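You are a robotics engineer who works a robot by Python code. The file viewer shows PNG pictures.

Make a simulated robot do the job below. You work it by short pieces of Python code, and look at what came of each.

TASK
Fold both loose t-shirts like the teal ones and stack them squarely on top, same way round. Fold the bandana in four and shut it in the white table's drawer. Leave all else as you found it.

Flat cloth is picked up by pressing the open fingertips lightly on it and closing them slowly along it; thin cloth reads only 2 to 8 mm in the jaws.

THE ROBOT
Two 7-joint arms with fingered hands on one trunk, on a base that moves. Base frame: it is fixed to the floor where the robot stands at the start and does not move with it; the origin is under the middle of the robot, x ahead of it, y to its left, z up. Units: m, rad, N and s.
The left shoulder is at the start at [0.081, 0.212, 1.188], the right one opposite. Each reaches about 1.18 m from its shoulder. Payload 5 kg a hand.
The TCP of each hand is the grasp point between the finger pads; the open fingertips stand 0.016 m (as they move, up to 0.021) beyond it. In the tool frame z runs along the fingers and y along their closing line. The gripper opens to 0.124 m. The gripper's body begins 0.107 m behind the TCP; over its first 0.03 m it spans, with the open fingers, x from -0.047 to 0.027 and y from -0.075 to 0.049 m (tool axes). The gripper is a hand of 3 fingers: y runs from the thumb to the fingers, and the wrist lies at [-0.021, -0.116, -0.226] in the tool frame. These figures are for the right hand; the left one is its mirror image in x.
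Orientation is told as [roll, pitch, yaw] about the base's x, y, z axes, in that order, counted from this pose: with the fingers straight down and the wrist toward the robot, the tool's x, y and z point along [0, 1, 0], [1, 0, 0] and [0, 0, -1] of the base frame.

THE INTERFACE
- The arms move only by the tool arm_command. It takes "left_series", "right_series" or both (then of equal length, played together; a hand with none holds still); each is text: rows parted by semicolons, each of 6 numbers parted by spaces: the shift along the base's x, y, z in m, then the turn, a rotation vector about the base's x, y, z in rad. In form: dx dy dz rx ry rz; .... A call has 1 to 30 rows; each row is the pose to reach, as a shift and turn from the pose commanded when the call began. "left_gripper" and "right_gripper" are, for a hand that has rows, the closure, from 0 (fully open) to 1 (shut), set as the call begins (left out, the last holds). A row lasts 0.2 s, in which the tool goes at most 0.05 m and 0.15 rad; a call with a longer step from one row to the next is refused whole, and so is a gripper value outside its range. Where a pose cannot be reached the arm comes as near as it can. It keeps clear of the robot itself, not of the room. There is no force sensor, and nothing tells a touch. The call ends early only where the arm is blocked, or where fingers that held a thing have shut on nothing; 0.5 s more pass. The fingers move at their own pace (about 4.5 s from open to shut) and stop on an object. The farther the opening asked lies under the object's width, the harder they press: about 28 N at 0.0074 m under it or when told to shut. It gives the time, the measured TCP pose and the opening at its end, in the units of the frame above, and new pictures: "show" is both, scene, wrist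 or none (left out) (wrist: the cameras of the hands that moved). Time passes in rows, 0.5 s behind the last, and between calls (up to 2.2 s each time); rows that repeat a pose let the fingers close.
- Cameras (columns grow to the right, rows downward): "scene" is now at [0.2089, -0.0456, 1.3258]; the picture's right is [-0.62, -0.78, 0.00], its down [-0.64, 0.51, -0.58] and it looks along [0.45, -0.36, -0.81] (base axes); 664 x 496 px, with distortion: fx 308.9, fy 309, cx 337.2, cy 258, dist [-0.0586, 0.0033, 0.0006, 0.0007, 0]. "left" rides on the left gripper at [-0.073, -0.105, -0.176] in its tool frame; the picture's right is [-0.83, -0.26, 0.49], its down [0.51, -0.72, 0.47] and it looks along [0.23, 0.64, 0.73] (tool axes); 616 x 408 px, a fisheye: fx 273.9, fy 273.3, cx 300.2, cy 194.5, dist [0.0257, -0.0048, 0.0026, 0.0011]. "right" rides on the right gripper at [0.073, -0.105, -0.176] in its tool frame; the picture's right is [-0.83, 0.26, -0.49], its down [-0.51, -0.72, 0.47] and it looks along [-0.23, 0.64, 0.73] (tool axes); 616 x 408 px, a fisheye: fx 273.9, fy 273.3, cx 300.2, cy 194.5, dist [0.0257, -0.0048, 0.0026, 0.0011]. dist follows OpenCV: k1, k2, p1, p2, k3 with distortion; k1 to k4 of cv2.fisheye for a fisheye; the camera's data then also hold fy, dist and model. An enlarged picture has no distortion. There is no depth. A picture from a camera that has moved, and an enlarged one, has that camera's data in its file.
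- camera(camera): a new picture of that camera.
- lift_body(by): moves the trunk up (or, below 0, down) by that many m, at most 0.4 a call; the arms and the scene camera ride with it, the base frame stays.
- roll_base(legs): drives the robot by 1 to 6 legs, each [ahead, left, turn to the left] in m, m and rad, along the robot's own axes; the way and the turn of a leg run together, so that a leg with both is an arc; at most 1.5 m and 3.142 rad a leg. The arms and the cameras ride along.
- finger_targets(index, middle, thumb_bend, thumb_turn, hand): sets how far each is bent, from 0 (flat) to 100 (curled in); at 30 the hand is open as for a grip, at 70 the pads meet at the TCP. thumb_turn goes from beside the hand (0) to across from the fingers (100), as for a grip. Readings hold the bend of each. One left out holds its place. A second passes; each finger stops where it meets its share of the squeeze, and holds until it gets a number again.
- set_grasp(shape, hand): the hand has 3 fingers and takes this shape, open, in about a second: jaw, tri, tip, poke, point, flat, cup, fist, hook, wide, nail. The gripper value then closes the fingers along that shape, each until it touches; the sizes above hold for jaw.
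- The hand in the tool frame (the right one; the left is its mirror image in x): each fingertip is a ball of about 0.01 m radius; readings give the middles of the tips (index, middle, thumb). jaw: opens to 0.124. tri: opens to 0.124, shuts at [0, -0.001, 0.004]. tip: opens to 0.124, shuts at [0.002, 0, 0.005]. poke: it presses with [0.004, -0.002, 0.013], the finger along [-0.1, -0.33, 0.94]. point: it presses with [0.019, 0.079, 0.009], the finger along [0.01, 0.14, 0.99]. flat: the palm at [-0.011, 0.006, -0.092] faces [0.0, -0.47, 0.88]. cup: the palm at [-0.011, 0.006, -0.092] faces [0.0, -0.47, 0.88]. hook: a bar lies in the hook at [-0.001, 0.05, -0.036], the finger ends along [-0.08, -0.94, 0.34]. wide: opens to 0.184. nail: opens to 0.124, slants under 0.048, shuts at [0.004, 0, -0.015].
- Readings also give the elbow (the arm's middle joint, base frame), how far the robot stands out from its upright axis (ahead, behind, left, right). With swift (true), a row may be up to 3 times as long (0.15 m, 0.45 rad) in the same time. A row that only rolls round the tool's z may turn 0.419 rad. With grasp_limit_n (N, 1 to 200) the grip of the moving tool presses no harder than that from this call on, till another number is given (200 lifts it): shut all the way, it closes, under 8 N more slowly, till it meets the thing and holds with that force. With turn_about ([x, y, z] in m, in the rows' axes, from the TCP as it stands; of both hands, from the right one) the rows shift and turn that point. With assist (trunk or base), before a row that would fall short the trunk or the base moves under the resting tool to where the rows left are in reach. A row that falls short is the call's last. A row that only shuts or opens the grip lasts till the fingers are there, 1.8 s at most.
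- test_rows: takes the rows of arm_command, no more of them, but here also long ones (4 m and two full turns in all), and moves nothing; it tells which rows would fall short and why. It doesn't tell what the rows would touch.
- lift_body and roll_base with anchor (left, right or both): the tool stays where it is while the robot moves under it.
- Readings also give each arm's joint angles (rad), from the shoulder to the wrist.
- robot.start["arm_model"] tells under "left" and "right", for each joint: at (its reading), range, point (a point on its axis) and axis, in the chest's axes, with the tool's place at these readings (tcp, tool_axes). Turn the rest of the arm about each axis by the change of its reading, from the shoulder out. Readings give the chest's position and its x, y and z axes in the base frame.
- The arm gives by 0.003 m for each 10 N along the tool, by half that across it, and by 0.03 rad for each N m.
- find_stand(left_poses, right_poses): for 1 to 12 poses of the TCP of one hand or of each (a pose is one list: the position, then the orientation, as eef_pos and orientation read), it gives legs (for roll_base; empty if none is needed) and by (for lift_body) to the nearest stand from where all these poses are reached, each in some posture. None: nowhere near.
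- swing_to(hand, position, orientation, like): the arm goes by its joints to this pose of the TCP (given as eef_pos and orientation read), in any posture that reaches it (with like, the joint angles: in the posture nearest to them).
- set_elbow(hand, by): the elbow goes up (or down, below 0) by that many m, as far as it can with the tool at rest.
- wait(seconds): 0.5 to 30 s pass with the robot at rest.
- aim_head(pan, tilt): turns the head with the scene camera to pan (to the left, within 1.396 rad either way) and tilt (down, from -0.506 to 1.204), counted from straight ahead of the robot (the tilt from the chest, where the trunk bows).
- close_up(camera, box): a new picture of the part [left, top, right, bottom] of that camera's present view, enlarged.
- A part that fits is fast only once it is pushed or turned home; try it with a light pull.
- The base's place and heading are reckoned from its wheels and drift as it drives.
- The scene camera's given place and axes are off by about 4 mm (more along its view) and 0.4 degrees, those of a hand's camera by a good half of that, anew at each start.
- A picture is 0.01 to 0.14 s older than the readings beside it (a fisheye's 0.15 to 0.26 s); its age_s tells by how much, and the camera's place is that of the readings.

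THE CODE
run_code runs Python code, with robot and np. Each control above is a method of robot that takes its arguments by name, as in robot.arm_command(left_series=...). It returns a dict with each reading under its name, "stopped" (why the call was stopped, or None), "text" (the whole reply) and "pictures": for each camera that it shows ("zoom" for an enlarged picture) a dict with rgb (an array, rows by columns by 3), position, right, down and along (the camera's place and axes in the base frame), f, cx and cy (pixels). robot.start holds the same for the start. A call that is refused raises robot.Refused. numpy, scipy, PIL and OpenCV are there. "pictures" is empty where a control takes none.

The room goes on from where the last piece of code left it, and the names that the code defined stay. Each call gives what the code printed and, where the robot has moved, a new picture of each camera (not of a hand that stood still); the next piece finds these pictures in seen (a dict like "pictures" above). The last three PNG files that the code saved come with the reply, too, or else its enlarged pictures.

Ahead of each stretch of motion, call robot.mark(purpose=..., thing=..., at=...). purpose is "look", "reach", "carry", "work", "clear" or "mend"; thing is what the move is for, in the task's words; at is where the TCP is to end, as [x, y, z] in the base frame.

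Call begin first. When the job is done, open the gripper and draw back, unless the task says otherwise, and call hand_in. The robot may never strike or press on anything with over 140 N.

Request:
begin()

```text
The code runs in /workdir/runs/start0.
clock: 0.0
left_eef_pos: [0.828, -0.0791, 0.8296]
left_orientation: [0.003, 0.007, 0.005]
left_finger_gap: 0.1236
left_shape: jaw
left_bend: [30.0, 30.0, 30.0, 97.0]
left_fingertips: [[-0.0097, 0.0709, 0.0038], [0.0163, 0.071, 0.005], [0.0, -0.0728, 0.0014]]
left_joint angles: [1.377, 0.15, -0.826, 1.576, 0.244, -1.607, 0.817]
left_elbow: [0.4531, 0.2569, 0.8869]
right_eef_pos: [0.47, -0.7264, 0.8199]
right_orientation: [-0.002, 0.001, 0.006]
right_finger_gap: 0.1236
right_shape: jaw
right_bend: [30.0, 30.0, 30.0, 97.0]
right_fingertips: [[0.009, 0.0719, 0.0041], [-0.0159, 0.0723, 0.0047], [-0.0001, -0.0723, 0.0024]]
right_joint angles: [0.649, 2.044, -0.998, 1.831, 0.07, 0.145, 1.745]
right_elbow: [0.0791, -0.652, 1.379]
trunk travel left (down, up): [-0.382, 0.181]
robot x, y, heading: [0.003, -0.0025, -0.003]
stands out: [0.92, 0.28, 0.34, 0.82]
chest position: [0.0645, -0.0001, 1.1979]
chest axes: [[0.8588, 0.0, -0.5123], [0.0, 1.0, 0.0], [0.5123, 0.0, 0.8588]]
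head pan, tilt: [-0.672, 0.951]
at 0 s; pictures: scene, right, left
```

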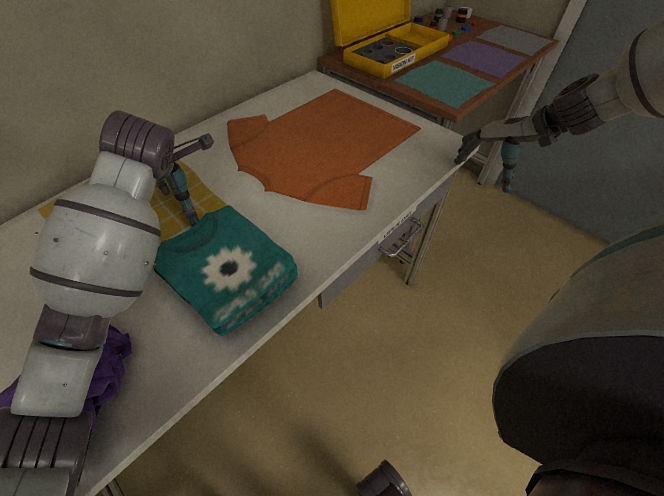

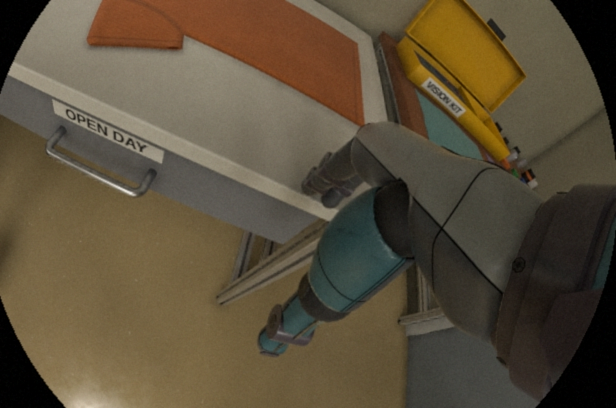

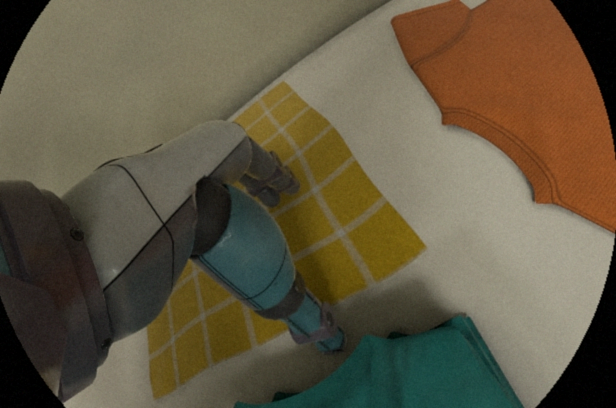

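```python
import numpy as np, cv2, json
from PIL import Image
s=robot.start
print(s.keys())
for k,v in s['pictures'].items():
    print(k,{a:(b if a!='rgb' else b.shape) for a,b in v.items()})
print(s['arm_model'])
print(s['text'])
for k,v in s['pictures'].items():
    Image.fromarray(v['rgb']).resize((v['rgb'].shape[1]*2,v['rgb'].shape[0]*2),Image.LANCZOS).save(f'start_{k}.png')
```

```text
dict_keys(['stopped', 'text', 'clock', 'left_eef_pos', 'left_orientation', 'left_finger_gap', 'left_shape', 'left_bend', 'left_fingertips', 'left_joint angles', 'left_elbow', 'right_eef_pos', 'right_orientation', 'right_finger_gap', 'right_shape', 'right_bend', 'right_fingertips', 'right_joint angles', 'right_elbow', 'trunk travel left (down, up)', 'robot x, y, heading', 'stands out', 'chest position', 'chest axes', 'head pan, tilt', 'pictures', 'arm_model'])
scene {'position': array([ 0.2089, -0.0456,  1.3258]), 'right': array([-0.6223, -0.7828,  0.    ]), 'down': array([-0.6374,  0.5067, -0.5805]), 'along': array([ 0.4544, -0.3613, -0.8142]), 'f': 308.9, 'cx': 337.2, 'cy': 258.0, 'fy': 309.0, 'dist': array([-0.0586,  0.0033,  0.0006,  0.0007,  0.    ]), 'model': 'radial', 'age_s': 0.041, 'rgb': (496, 664, 3)}
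right {'position': array([ 0.3651, -0.6541,  0.9955]), 'right': array([ 0.2672, -0.8275,  0.494 ]), 'down': array([-0.7192, -0.5124, -0.4693]), 'along': array([ 0.6414, -0.2298, -0.732 ]), 'f': 273.9, 'cx': 300.2, 'cy': 194.5, 'fy': 273.3, 'dist': array([ 0.0257, -0.0048,  0.0026,  0.0011]), 'model': 'fisheye', 'age_s': 0.218, 'rgb': (408, 616, 3)}
left {'position': array([ 0.7244, -0.1539,  1.0049]), 'right': array([-0.2596, -0.8299, -0.4938]), 'down': array([-0.7269,  0.5046, -0.4659]), 'along': array([ 0.6358,  0.238 , -0.7343]), 'f': 273.9, 'cx': 300.2, 'cy': 194.5, 'fy': 273.3, 'dist': array([ 0.0257, -0.0048,  0.0026,  0.0011]), 'model': 'fisheye', 'age_s': 0.192, 'rgb': (408, 616, 3)}
{'left': {'at': [1.37759, 0.14992, -0.82624, 1.57621, 0.244, -1.6078, 0.81751], 'range': [[-1.15192, 2.96706], [-0.40143, 2.56563], [-2.56563, 2.56563], [0.03491, 2.51327], [-2.86234, 2.86234], [-2.00713, 2.00713], [-3.00197, 3.00197]], 'point': [[0.02, 0.1279, 0.0], [0.02, 0.2117, 0.0], [0.1593, 0.2332, -0.0272], [0.4928, 0.2571, -0.0677], [0.5605, 0.1594, 0.0168], [0.6304, -0.0591, 0.2105], [0.6812, -0.0588, 0.1894]], 'axis': [[0.0, -1.0, 0.0], [0.192, 0.0, 0.9814], [-0.9704, -0.1494, 0.1898], [-0.0418, -0.6701, -0.7411], [-0.2326, 0.7279, -0.645], [-0.2754, -0.6854, -0.6741], [-0.9235, -0.0061, 0.3834]], 'slides': [False, False, False, False, False, False, False], 'tcp': [0.8446, -0.0791, 0.0748], 'tool_axes': [[-0.0063, 1.0, 0.0006], [0.862, 0.0052, 0.5068], [0.5068, 0.0037, -0.862]]}, 'right': {'at': [0.65014, 2.04291, -0.9978, 1.8312, 0.06929, 0.14416, 1.74603], 'range': [[-1.15192, 2.96706], [-0.40143, 2.56563], [-2.56563, 2.56563], [0.03491, 2.51327], [-2.86234, 2.86234], [-2.00713, 2.00713], [-3.00197, 3.00197]], 'point': [[0.02, -0.128, 0.0], [0.02, -0.2117, 0.0], [-0.0195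, -0.3396, 0.052], [-0.0799, -0.6515, 0.1636], [0.0495, -0.7057, 0.1239], [0.3274, -0.7478, 0.0183], [0.3783, -0.7477, -0.0026]], 'axis': [[0.0, -1.0, 0.0], [-0.796, 0.0, -0.6053], [-0.2753, -0.8906, 0.362], [0.3767, 0.2465, 0.8929], [0.9255, -0.14, -0.3518], [0.3732, 0.1796, 0.9102], [0.9252, 0.0014, -0.3796]], 'slides': [False, False, False, False, False, False, False], 'tcp': [0.542, -0.7263, -0.1166], 'tool_axes': [[-0.0033, 1.0, -0.0044], [0.8599, 0.0051, 0.5104], [0.5104, -0.0021, -0.8599]]}}
clock: 0.0
left_eef_pos: [0.828, -0.0791, 0.8296]
left_orientation: [0.003, 0.007, 0.005]
left_finger_gap: 0.1236
left_shape: jaw
left_bend: [30.0, 30.0, 30.0, 97.0]
left_fingertips: [[-0.0097, 0.0709, 0.0038], [0.0163, 0.071, 0.005], [0.0, -0.0728, 0.0014]]
left_joint angles: [1.377, 0.15, -0.826, 1.576, 0.244, -1.607, 0.817]
left_elbow: [0.4531, 0.2569, 0.8869]
right_eef_pos: [0.47, -0.7264, 0.8199]
right_orientation: [-0.002, 0.001, 0.006]
right_finger_gap: 0.1236
right_shape: jaw
right_bend: [30.0, 30.0, 30.0, 97.0]
right_fingertips: [[0.009, 0.0719, 0.0041], [-0.0159, 0.0723, 0.0047], [-0.0001, -0.0723, 0.0024]]
right_joint angles: [0.649, 2.044, -0.998, 1.831, 0.07, 0.145, 1.745]
right_elbow: [0.0791, -0.652, 1.379]
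trunk travel left (down, up): [-0.382, 0.181]
robot x, y, heading: [0.003, -0.0025, -0.003]
stands out: [0.92, 0.28, 0.34, 0.82]
chest position: [0.0645, -0.0001, 1.1979]
chest axes: [[0.8588, 0.0, -0.5123], [0.0, 1.0, 0.0], [0.5123, 0.0, 0.8588]]
head pan, tilt: [-0.672, 0.951]
at 0 s; pictures: start_scene.png, start_right.png, start_left.png
```

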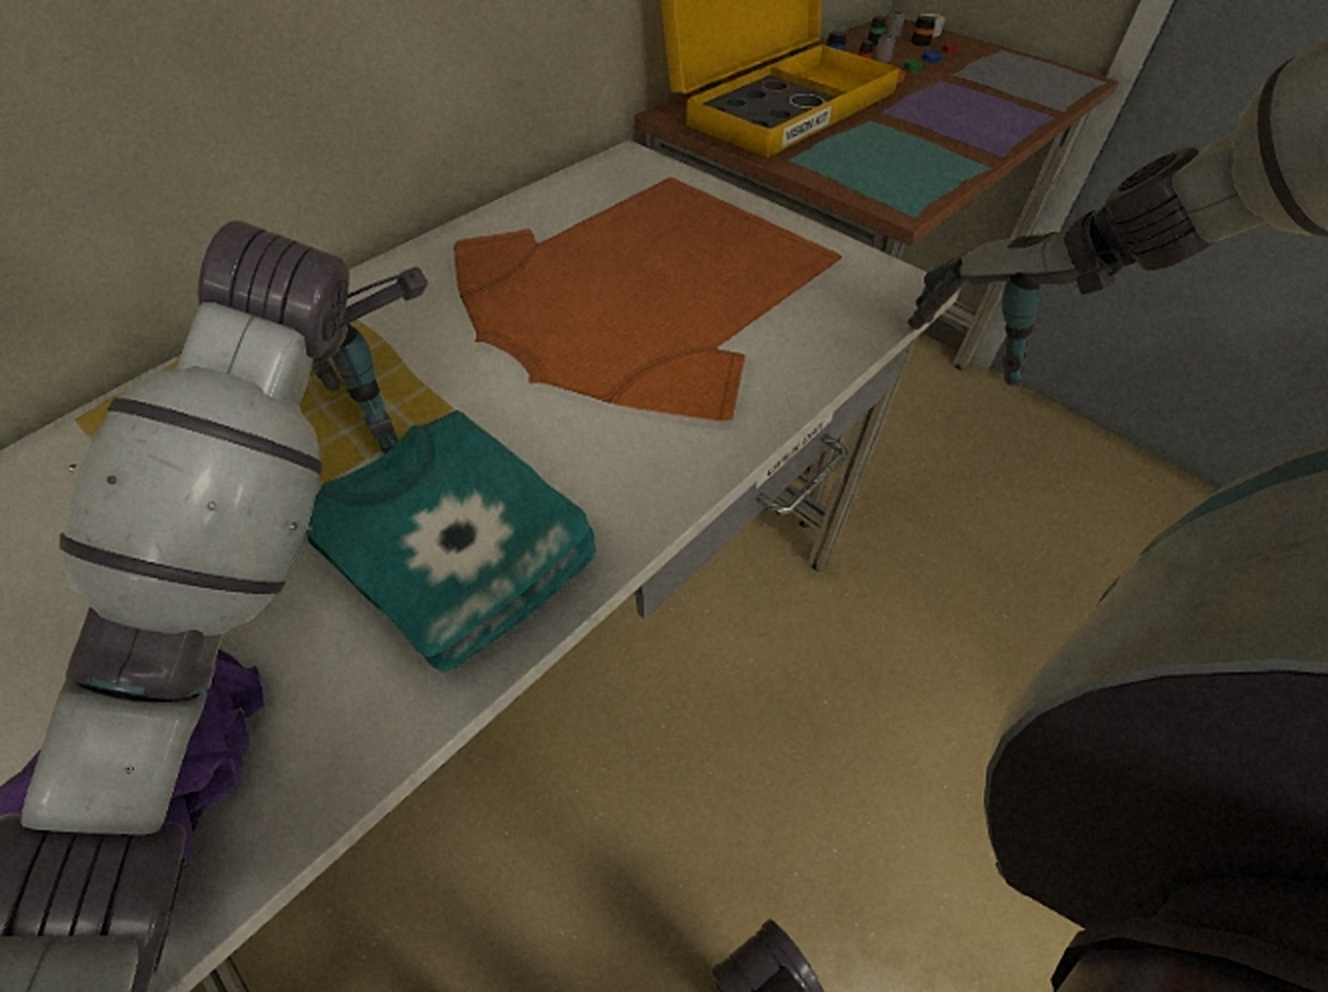

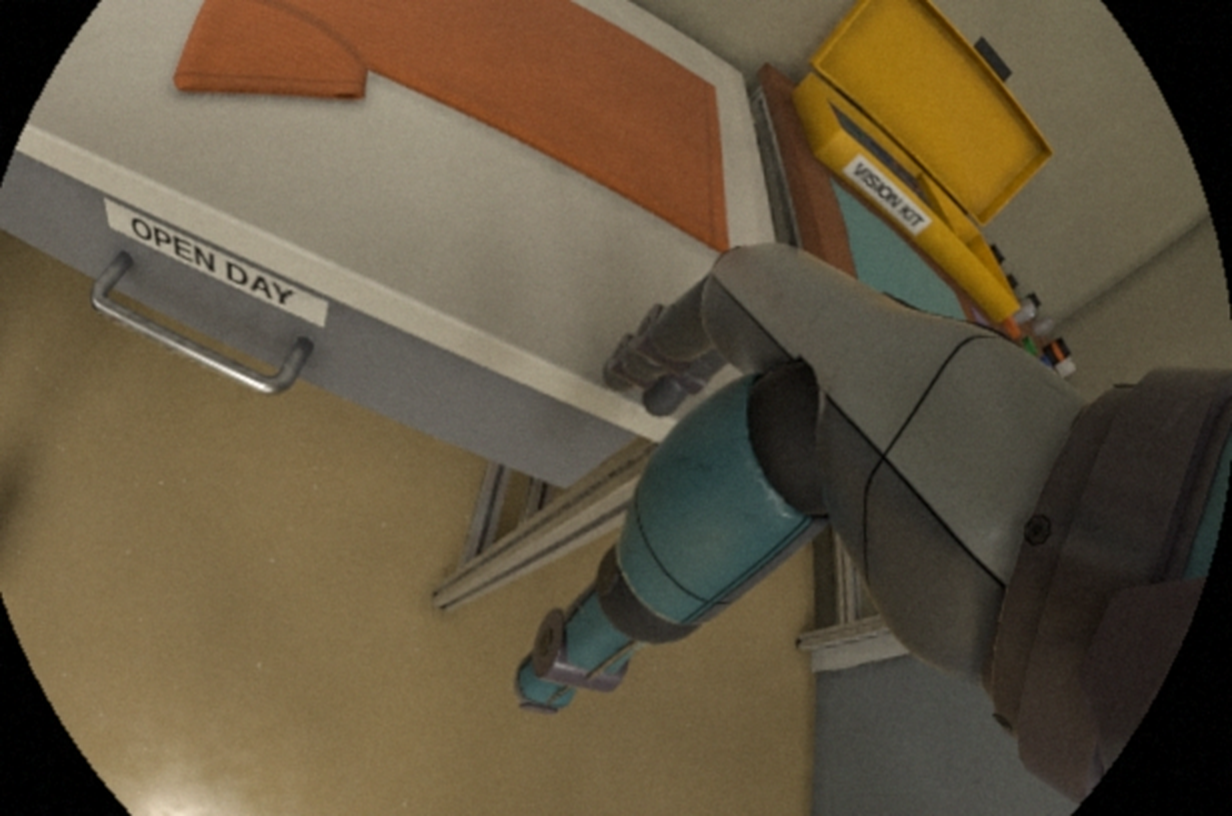

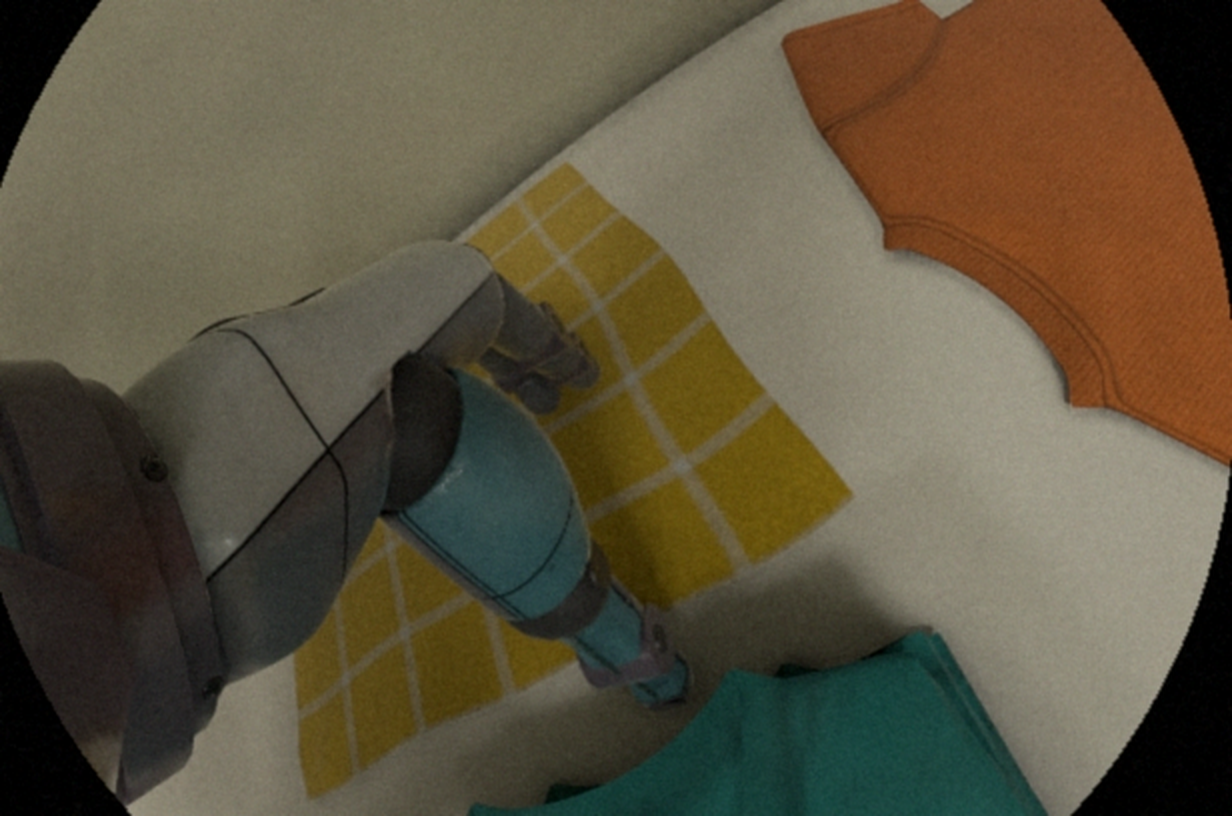

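```python
from scipy.spatial.transform import Rotation as Rot
def Kof(p): return np.array([[p['f'],0,p['cx']],[0,p.get('fy',p['f']),p['cy']],[0,0,1.]])
def Rof(p): return np.stack([p['right'],p['down'],p['along']],1)
def ray(p,uv):
    uv=np.array(uv,float).reshape(-1,1,2)
    m=p.get('model',None)
    if m=='fisheye': n=cv2.fisheye.undistortPoints(uv,Kof(p),np.array(p['dist'],float))
    elif m=='radial': n=cv2.undistortPoints(uv,Kof(p),np.array(p['dist'],float))
    else: n=cv2.undistortPoints(uv,Kof(p),np.zeros(5))
    n=n.reshape(-1,2); d=np.c_[n,np.ones(len(n))]@Rof(p).T
    return d/np.linalg.norm(d,axis=1,keepdims=True)
def onplane(p,uv,z):
    d=ray(p,uv); o=np.array(p['position']); t=(z-o[2])/d[:,2]
    return o+d*t[:,None]
def proj(p,P):
    P=np.array(P,float).reshape(-1,3); c=(P-np.array(p['position']))@Rof(p)
    m=p.get('model',None); z=np.maximum(c[:,2],1e-6); x=c[:,0]/z; y=c[:,1]/z
    if m=='fisheye':
        r=np.hypot(c[:,0],c[:,1]); th=np.arctan2(r,c[:,2]); k=p['dist']
        td=th*(1+k[0]*th**2+k[1]*th**4+k[2]*th**6+k[3]*th**8); r=np.maximum(r,1e-9)
        x=c[:,0]/r*td; y=c[:,1]/r*td; bad=th>1.5
    elif m=='radial':
        k1,k2,p1,p2,k3=p['dist']; r2=x*x+y*y; g=1+k1*r2+k2*r2**2+k3*r2**3
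        bad=(c[:,2]<1e-3)|(r2>4)
        x,y=x*g+2*p1*x*y+p2*(r2+2*x*x), y*g+p1*(r2+2*y*y)+2*p2*x*y
    else: bad=c[:,2]<1e-3
    uv=np.c_[x*p['f']+p['cx'],y*p.get('fy',p['f'])+p['cy']]; uv[bad]=-1e4
    return uv
def tri(obs):
    A=np.zeros((3,3));b=np.zeros(3); L=[]
    for p,uv in obs:
        d=ray(p,uv)[0];o=np.array(p['position']);M=np.eye(3)-np.outer(d,d);A+=M;b+=M@o;L.append((M,o))
    X=np.linalg.solve(A,b)
    return X,[np.linalg.norm(M@(X-o)) for M,o in L]
np.set_printoptions(precision=4,suppress=True,linewidth=150)
S=s['pictures']
h=lambda a,b:((a-.5)/2,(b-.5)/2)
print('sleeve near tip top',tri([(S['scene'],h(734,419)),(S['right'],h(176,88))]))
print('sleeve near tip bot',tri([(S['scene'],h(745,353)),(S['right'],h(364,97))]))
print('hem far',tri([(S['scene'],h(671,178)),(S['right'],h(716,87))]))
print('hem near',tri([(S['scene'],h(842,257)),(S['right'],h(727,250))]))
print('far sleeve',tri([(S['scene'],h(455,242)),(S['left'],h(783,38))]))
print('neck far',tri([(S['scene'],h(475,341)),(S['left'],h(885,248))]))
print('neck near',tri([(S['scene'],h(531,382)),(S['left'],h(1071,405))]))
print('teal corner',tri([(S['scene'],h(457,410)),(S['left'],h(925,630))]))
print('teal neck',tri([(S['scene'],h(412,426)),(S['left'],h(733,671))]))
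print('table corner',tri([(S['scene'],h(630,141)),(S['right'],h(742,73))]))
print('handle l',tri([(S['scene'],h(783,511)),(S['right'],h(100,300))]))
print('handle r',tri([(S['scene'],h(842,452)),(S['right'],h(277,386))]))
```

```text
sleeve near tip top (array([ 0.5657, -0.4197,  0.7999]), [np.float64(0.0033099669237217247), np.float64(0.00330996692372181)])
sleeve near tip bot (array([ 0.6433, -0.5074,  0.801 ]), [np.float64(0.004336642153892705), np.float64(0.004336642153892428)])
hem far (array([ 1.0717, -0.7213,  0.8017]), [np.float64(0.004866674512503746), np.float64(0.004866674512503363)])
hem near (array([ 0.7159, -0.7689,  0.806 ]), [np.float64(0.002137246731215765), np.float64(0.0021372467312159166)])
far sleeve (array([ 1.1874, -0.3564,  0.7663]), [np.float64(0.0033827353155377895), np.float64(0.003382735315537605)])
neck far (array([ 0.8802, -0.2432,  0.8081]), [np.float64(0.002608328873434497), np.float64(0.0026083288734344325)])
neck near (array([ 0.7751, -0.264 ,  0.7985]), [np.float64(0.002959582252591147), np.float64(0.0029595822525911764)])
teal corner (array([ 0.7321, -0.1615,  0.8516]), [np.float64(0.002445392378986835), np.float64(0.0024453923789868534)])
teal neck (array([ 0.7454, -0.1111,  0.8476]), [np.float64(0.0005858405491772424), np.float64(0.000585840549177201)])
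table corner (array([ 1.2409, -0.7546,  0.7995]), [np.float64(0.005729208046502869), np.float64(0.005729208046502983)])
handle l (array([ 0.4772, -0.4334,  0.7013]), [np.float64(0.0024572305326515846), np.float64(0.002457230532651409)])
handle r (array([ 0.4978, -0.564 ,  0.7022]), [np.float64(0.0023530928935047296), np.float64(0.0023530928935044755)])
at 0 s; pictures: none, as the robot has not moved
```

```python
def top(p,z,xr,yr,res=0.001,grid=0.1,gain=1.4,name=None,marks=None):
    # picture: up = +x, left = +y
    xs=np.arange(xr[1],xr[0],-res); ys=np.arange(yr[1],yr[0],-res)
    X,Y=np.meshgrid(xs,ys,indexing='ij')
    uv=proj(p,np.c_[X.ravel(),Y.ravel(),np.full(X.size,z)]).astype(np.float32)
    im=cv2.remap(p['rgb'],uv[:,0].reshape(X.shape),uv[:,1].reshape(X.shape),cv2.INTER_CUBIC)
    im=np.clip(im.astype(float)*gain,0,255).astype(np.uint8)
    if grid:
        ov=im.copy()
        for x in np.arange(np.ceil(xr[0]/grid)*grid,xr[1],grid):
            r=int(round((xr[1]-x)/res)); cv2.line(ov,(0,r),(im.shape[1],r),(255,255,255),1); cv2.putText(im,f'{x:.2f}',(2,r-2),0,0.45,(255,255,0),1);cv2.putText(ov,f'{x:.2f}',(2,r-2),0,0.45,(255,255,0),1)
        for y in np.arange(np.ceil(yr[0]/grid)*grid,yr[1],grid):
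            c=int(round((yr[1]-y)/res)); cv2.line(ov,(c,0),(c,im.shape[0]),(255,255,255),1); cv2.putText(im,f'{y:.2f}',(c+2,12),0,0.45,(255,255,0),1);cv2.putText(ov,f'{y:.2f}',(c+2,12),0,0.45,(255,255,0),1)
        im=cv2.addWeighted(im,0.7,ov,0.3,0)
    if marks is not None:
        for m in marks: cv2.circle(im,(int(round((yr[1]-m[1])/res)),int(round((xr[1]-m[0])/res))),4,(255,0,0),1)
    if name: Image.fromarray(im).save(name)
    return im
robot.mark(purpose='look',thing='purple t-shirt and the table',at=[0.6,0.4,0.8])
r1=robot.aim_head(pan=0.45,tilt=0.8)
P1=r1['pictures']['scene']
print(r1['text'])
top(S['scene'],0.80,(0.2,1.4),(-1.0,0.5),res=0.00125,name='t0.png')
top(P1,0.80,(0.2,1.4),(-0.4,1.3),res=0.00125,name='t1.png')
```

```text
clock: 1.8
left_eef_pos: [0.828, -0.0791, 0.8295]
left_orientation: [0.003, 0.007, 0.005]
left_finger_gap: 0.1236
left_shape: jaw
left_bend: [30.0, 30.0, 30.0, 97.0]
left_fingertips: [[-0.0097, 0.0709, 0.0038], [0.0163, 0.071, 0.005], [0.0, -0.0728, 0.0014]]
left_joint angles: [1.377, 0.15, -0.826, 1.576, 0.244, -1.607, 0.817]
left_elbow: [0.4531, 0.2569, 0.8869]
right_eef_pos: [0.47, -0.7264, 0.8199]
right_orientation: [-0.002, 0.001, 0.006]
right_finger_gap: 0.1236
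right_shape: jaw
right_bend: [30.0, 30.0, 30.0, 97.0]
right_fingertips: [[0.009, 0.0719, 0.0041], [-0.0159, 0.0723, 0.0047], [-0.0001, -0.0723, 0.0024]]
right_joint angles: [0.649, 2.044, -0.998, 1.831, 0.07, 0.145, 1.745]
right_elbow: [0.0791, -0.652, 1.379]
trunk travel left (down, up): [-0.382, 0.181]
robot x, y, heading: [0.003, -0.0025, -0.003]
stands out: [0.92, 0.28, 0.34, 0.82]
chest position: [0.0645, -0.0001, 1.1979]
chest axes: [[0.8588, 0.0, -0.5122], [0.0, 1.0, 0.0], [0.5122, 0.0, 0.8588]]
head pan, tilt: [0.449, 0.799]
at 2 s; pictures: scene, t0.png, t1.png
```

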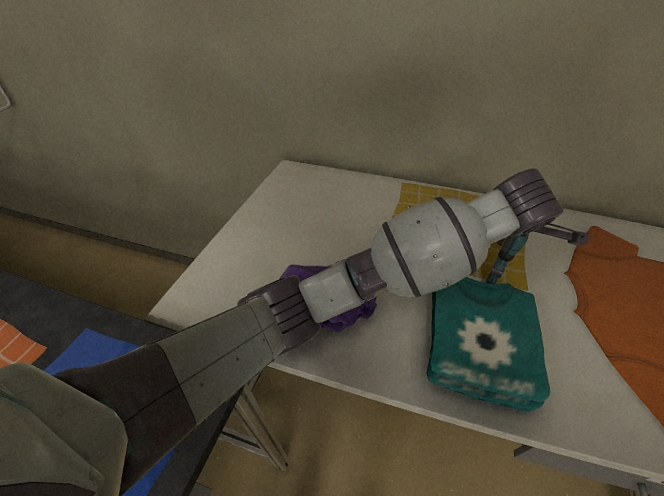

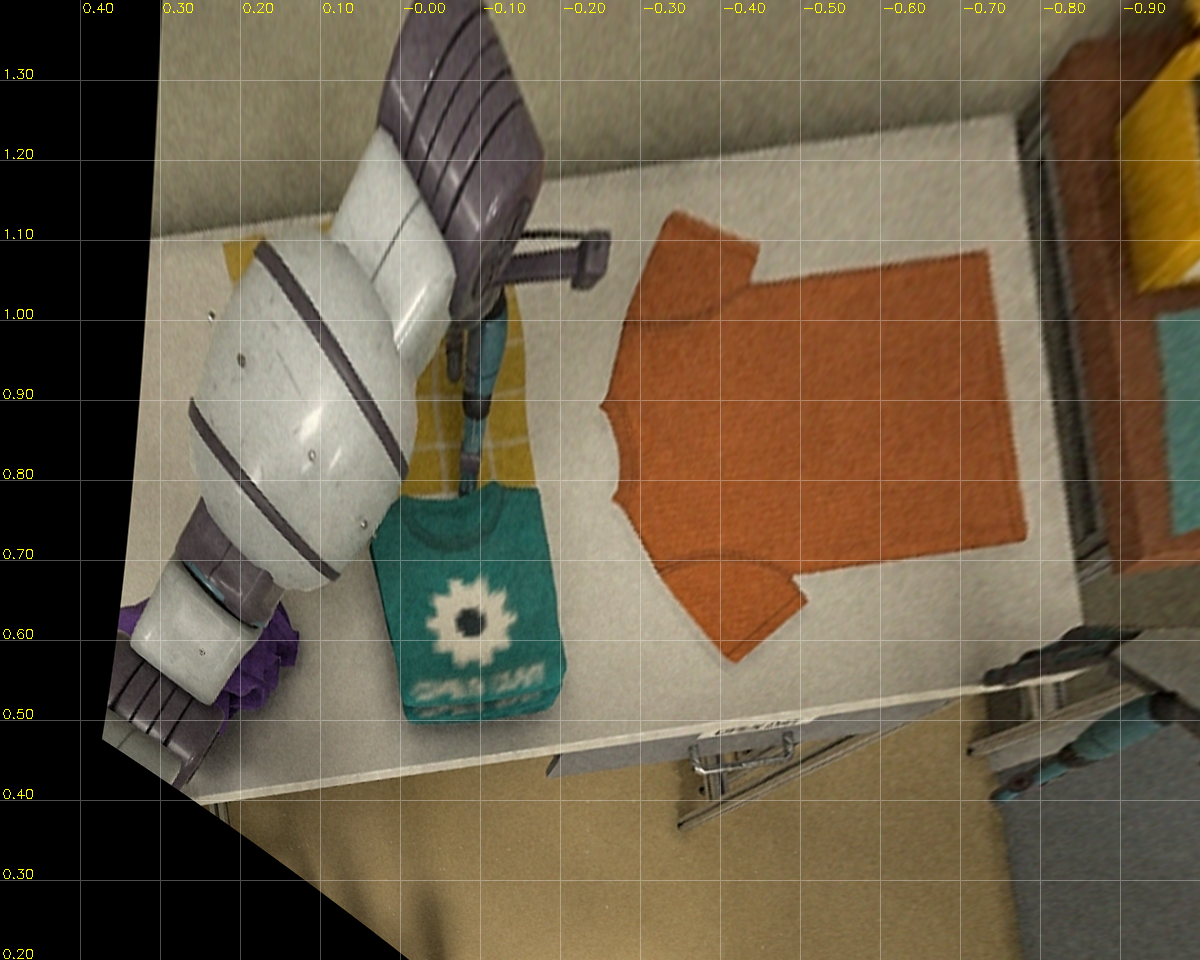

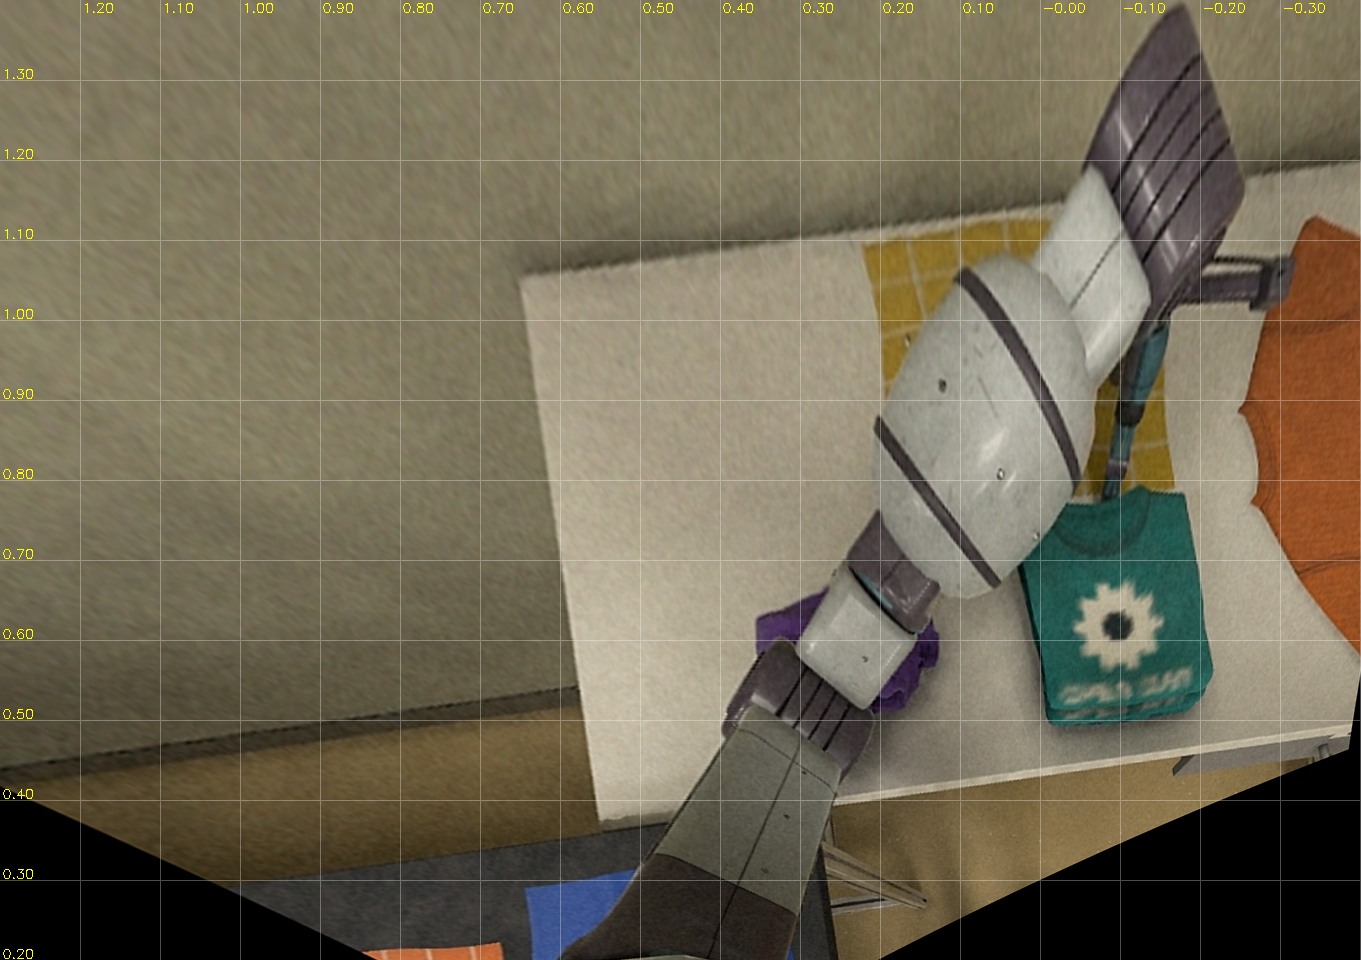

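```python
robot.mark(purpose='look',thing='side table and free floor',at=[0.1,0.6,0.8])
r2=robot.aim_head(pan=1.39,tilt=0.85)
P2=r2['pictures']['scene']
top(P2,0.80,(-0.6,0.9),(-0.1,1.4),res=0.0015,name='t1.png')
```

```text
at 3 s; pictures: scene, t1.png
```

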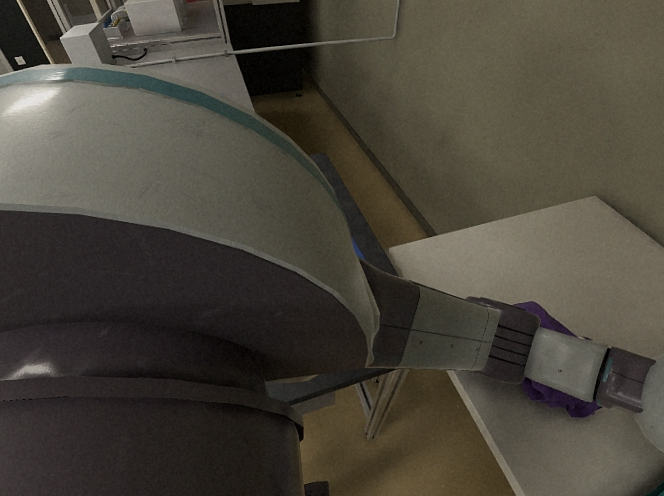

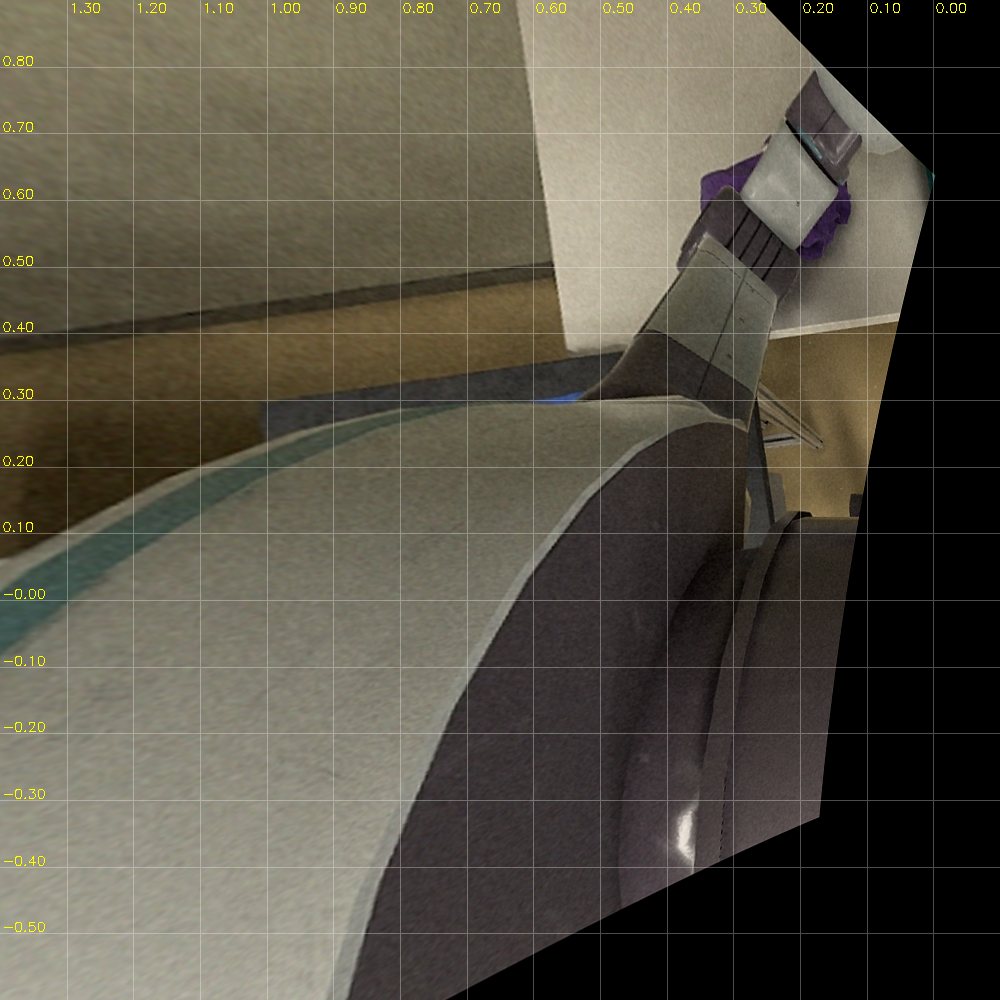

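```python
robot.mark(purpose='look',thing='teal t-shirts',at=[0.62,-0.08,0.85])
r3=robot.aim_head(pan=-0.3,tilt=0.85)
P3=r3['pictures']['scene']
uv=proj(P3,[[0.61,-0.08,0.84]])[0]; print(uv)
z1=robot.close_up(camera='scene',box=[int(uv[0]-100),int(uv[1]-85),int(uv[0]+100),int(uv[1]+85)])
Z1=z1['pictures']['zoom']; print({a:(b if a!='rgb' else b.shape) for a,b in Z1.items()})
def sv(p,name,gain=1.5,scale=1):
    im=np.clip(p['rgb'].astype(float)*gain,0,255).astype(np.uint8)
    if scale!=1: im=cv2.resize(im,None,fx=scale,fy=scale,interpolation=cv2.INTER_CUBIC)
    Image.fromarray(im).save(name)
sv(Z1,'z1.png',1.8,1.5)
z2=robot.close_up(camera='left',box=[230,260,560,408]); sv(z2['pictures']['zoom'],'z2.png',2.0,1.5)
```

```text
[307.741 276.751]
{'position': array([ 0.2269, -0.0234,  1.3334]), 'right': array([-0.2964, -0.9551,  0.    ]), 'down': array([-0.7178,  0.2228, -0.6596]), 'along': array([ 0.63  , -0.1955, -0.7516]), 'f': 890.4, 'cx': 421.6, 'cy': 195.8, 'age_s': 0.034, 'rgb': (498, 664, 3)}
at 6 s; pictures: scene, z1.png, z2.png
```

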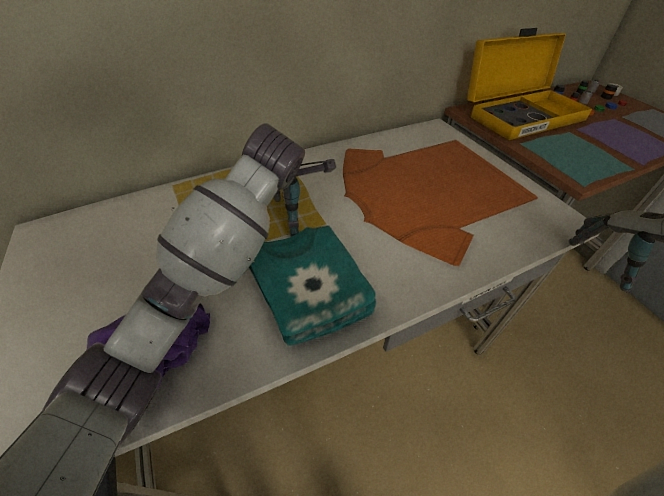

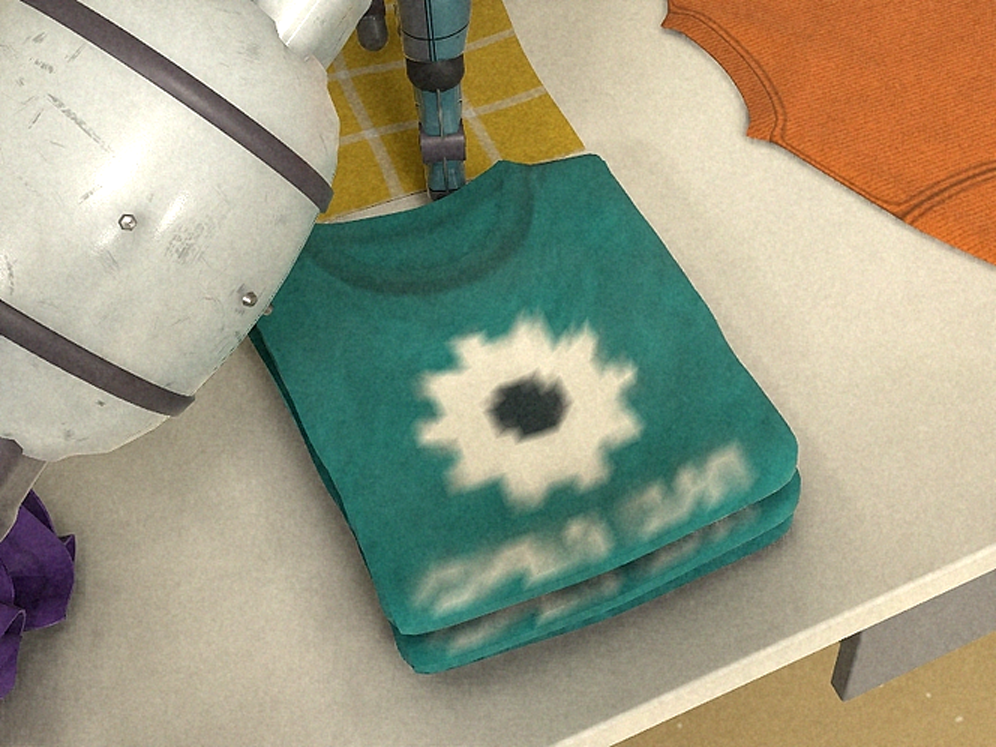

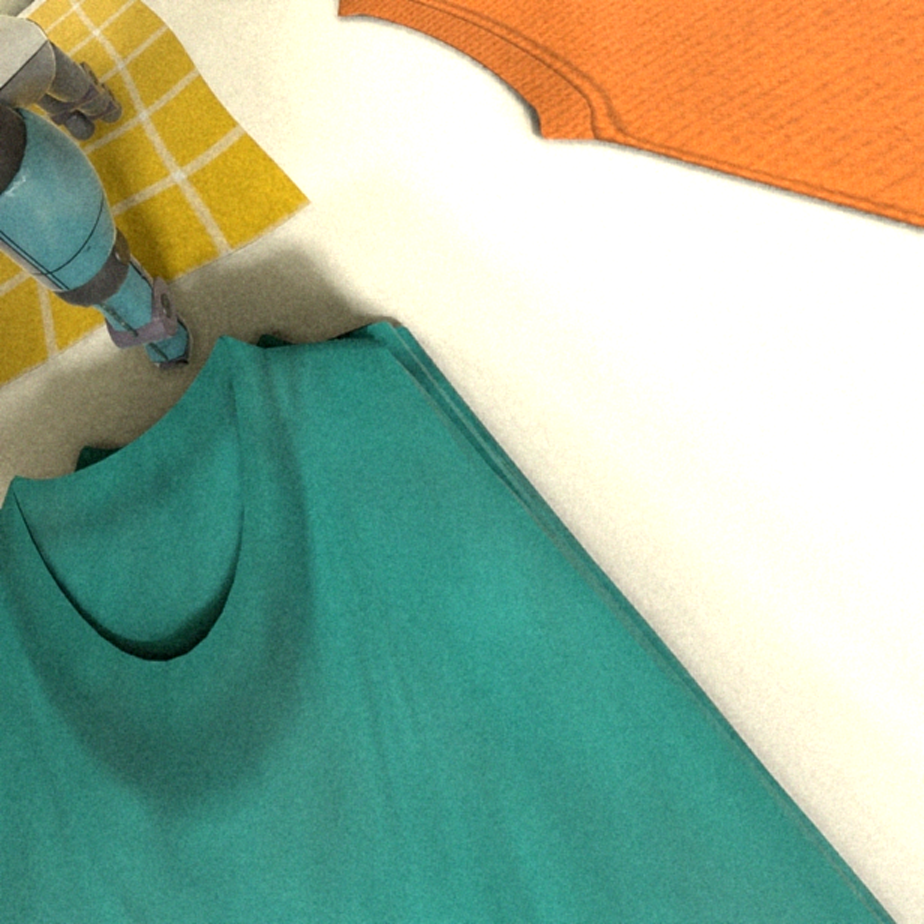

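```python
TH=0.133
def Rz(a): return np.array([[np.cos(a),-np.sin(a),0],[np.sin(a),np.cos(a),0],[0,0,1]])
OFF=np.zeros(3)   # drift correction: base = Rz(TH) @ table + OFF
def T2B(P): return np.array(P,float)@Rz(TH).T+OFF
def B2T(P): return (np.array(P,float)-OFF)@Rz(TH)
def ttop(p,z,ur,vr,res=0.001,grid=0.05,gain=1.5,name=None,marks=None,lines=None):
    xs=np.arange(ur[1],ur[0],-res); ys=np.arange(vr[1],vr[0],-res)
    X,Y=np.meshgrid(xs,ys,indexing='ij')
    uv=proj(p,T2B(np.c_[X.ravel(),Y.ravel(),np.full(X.size,z)])).astype(np.float32)
    im=cv2.remap(p['rgb'],uv[:,0].reshape(X.shape),uv[:,1].reshape(X.shape),cv2.INTER_CUBIC)
    im=np.clip(im.astype(float)*gain,0,255).astype(np.uint8)
    px=lambda m:(int(round((vr[1]-m[1])/res)),int(round((ur[1]-m[0])/res)))
    if grid:
        ov=im.copy()
        for x in np.arange(np.ceil(ur[0]/grid)*grid,ur[1],grid):
            r=int(round((ur[1]-x)/res)); cv2.line(ov,(0,r),(im.shape[1],r),(255,255,255),1)
        for y in np.arange(np.ceil(vr[0]/grid)*grid,vr[1],grid):
            c=int(round((vr[1]-y)/res)); cv2.line(ov,(c,0),(c,im.shape[0]),(255,255,255),1)
        im=cv2.addWeighted(im,0.75,ov,0.25,0)
        for x in np.arange(np.ceil(ur[0]/grid)*grid,ur[1],grid):
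            r=int(round((ur[1]-x)/res)); cv2.putText(im,f'{x:.2f}',(2,r-2),0,0.4,(0,0,255),1)
        for y in np.arange(np.ceil(vr[0]/grid)*grid,vr[1],grid):
            c=int(round((vr[1]-y)/res)); cv2.putText(im,f'{y:.2f}',(c-18,12),0,0.38,(0,0,255),1)
    for m in (marks or []): cv2.circle(im,px(m),4,(255,0,0),1)
    for L in (lines or []):
        for a,b in zip(L[:-1],L[1:]): cv2.line(im,px(a),px(b),(255,255,0),1)
    if name: Image.fromarray(im).save(name)
    return im
ttop(P3,0.80,(0.35,1.2),(-1.0,0.55),res=0.00115,name='t0.png')
ttop(Z1,0.848,(0.42,0.80),(-0.35,0.03),res=0.0005,name='t1.png')
ttop(S['right'],0.80,(0.35,1.2),(-1.0,-0.3),res=0.001,name='t2.png')
```

```text
at 6 s; pictures: t0.png, t1.png, t2.png
```

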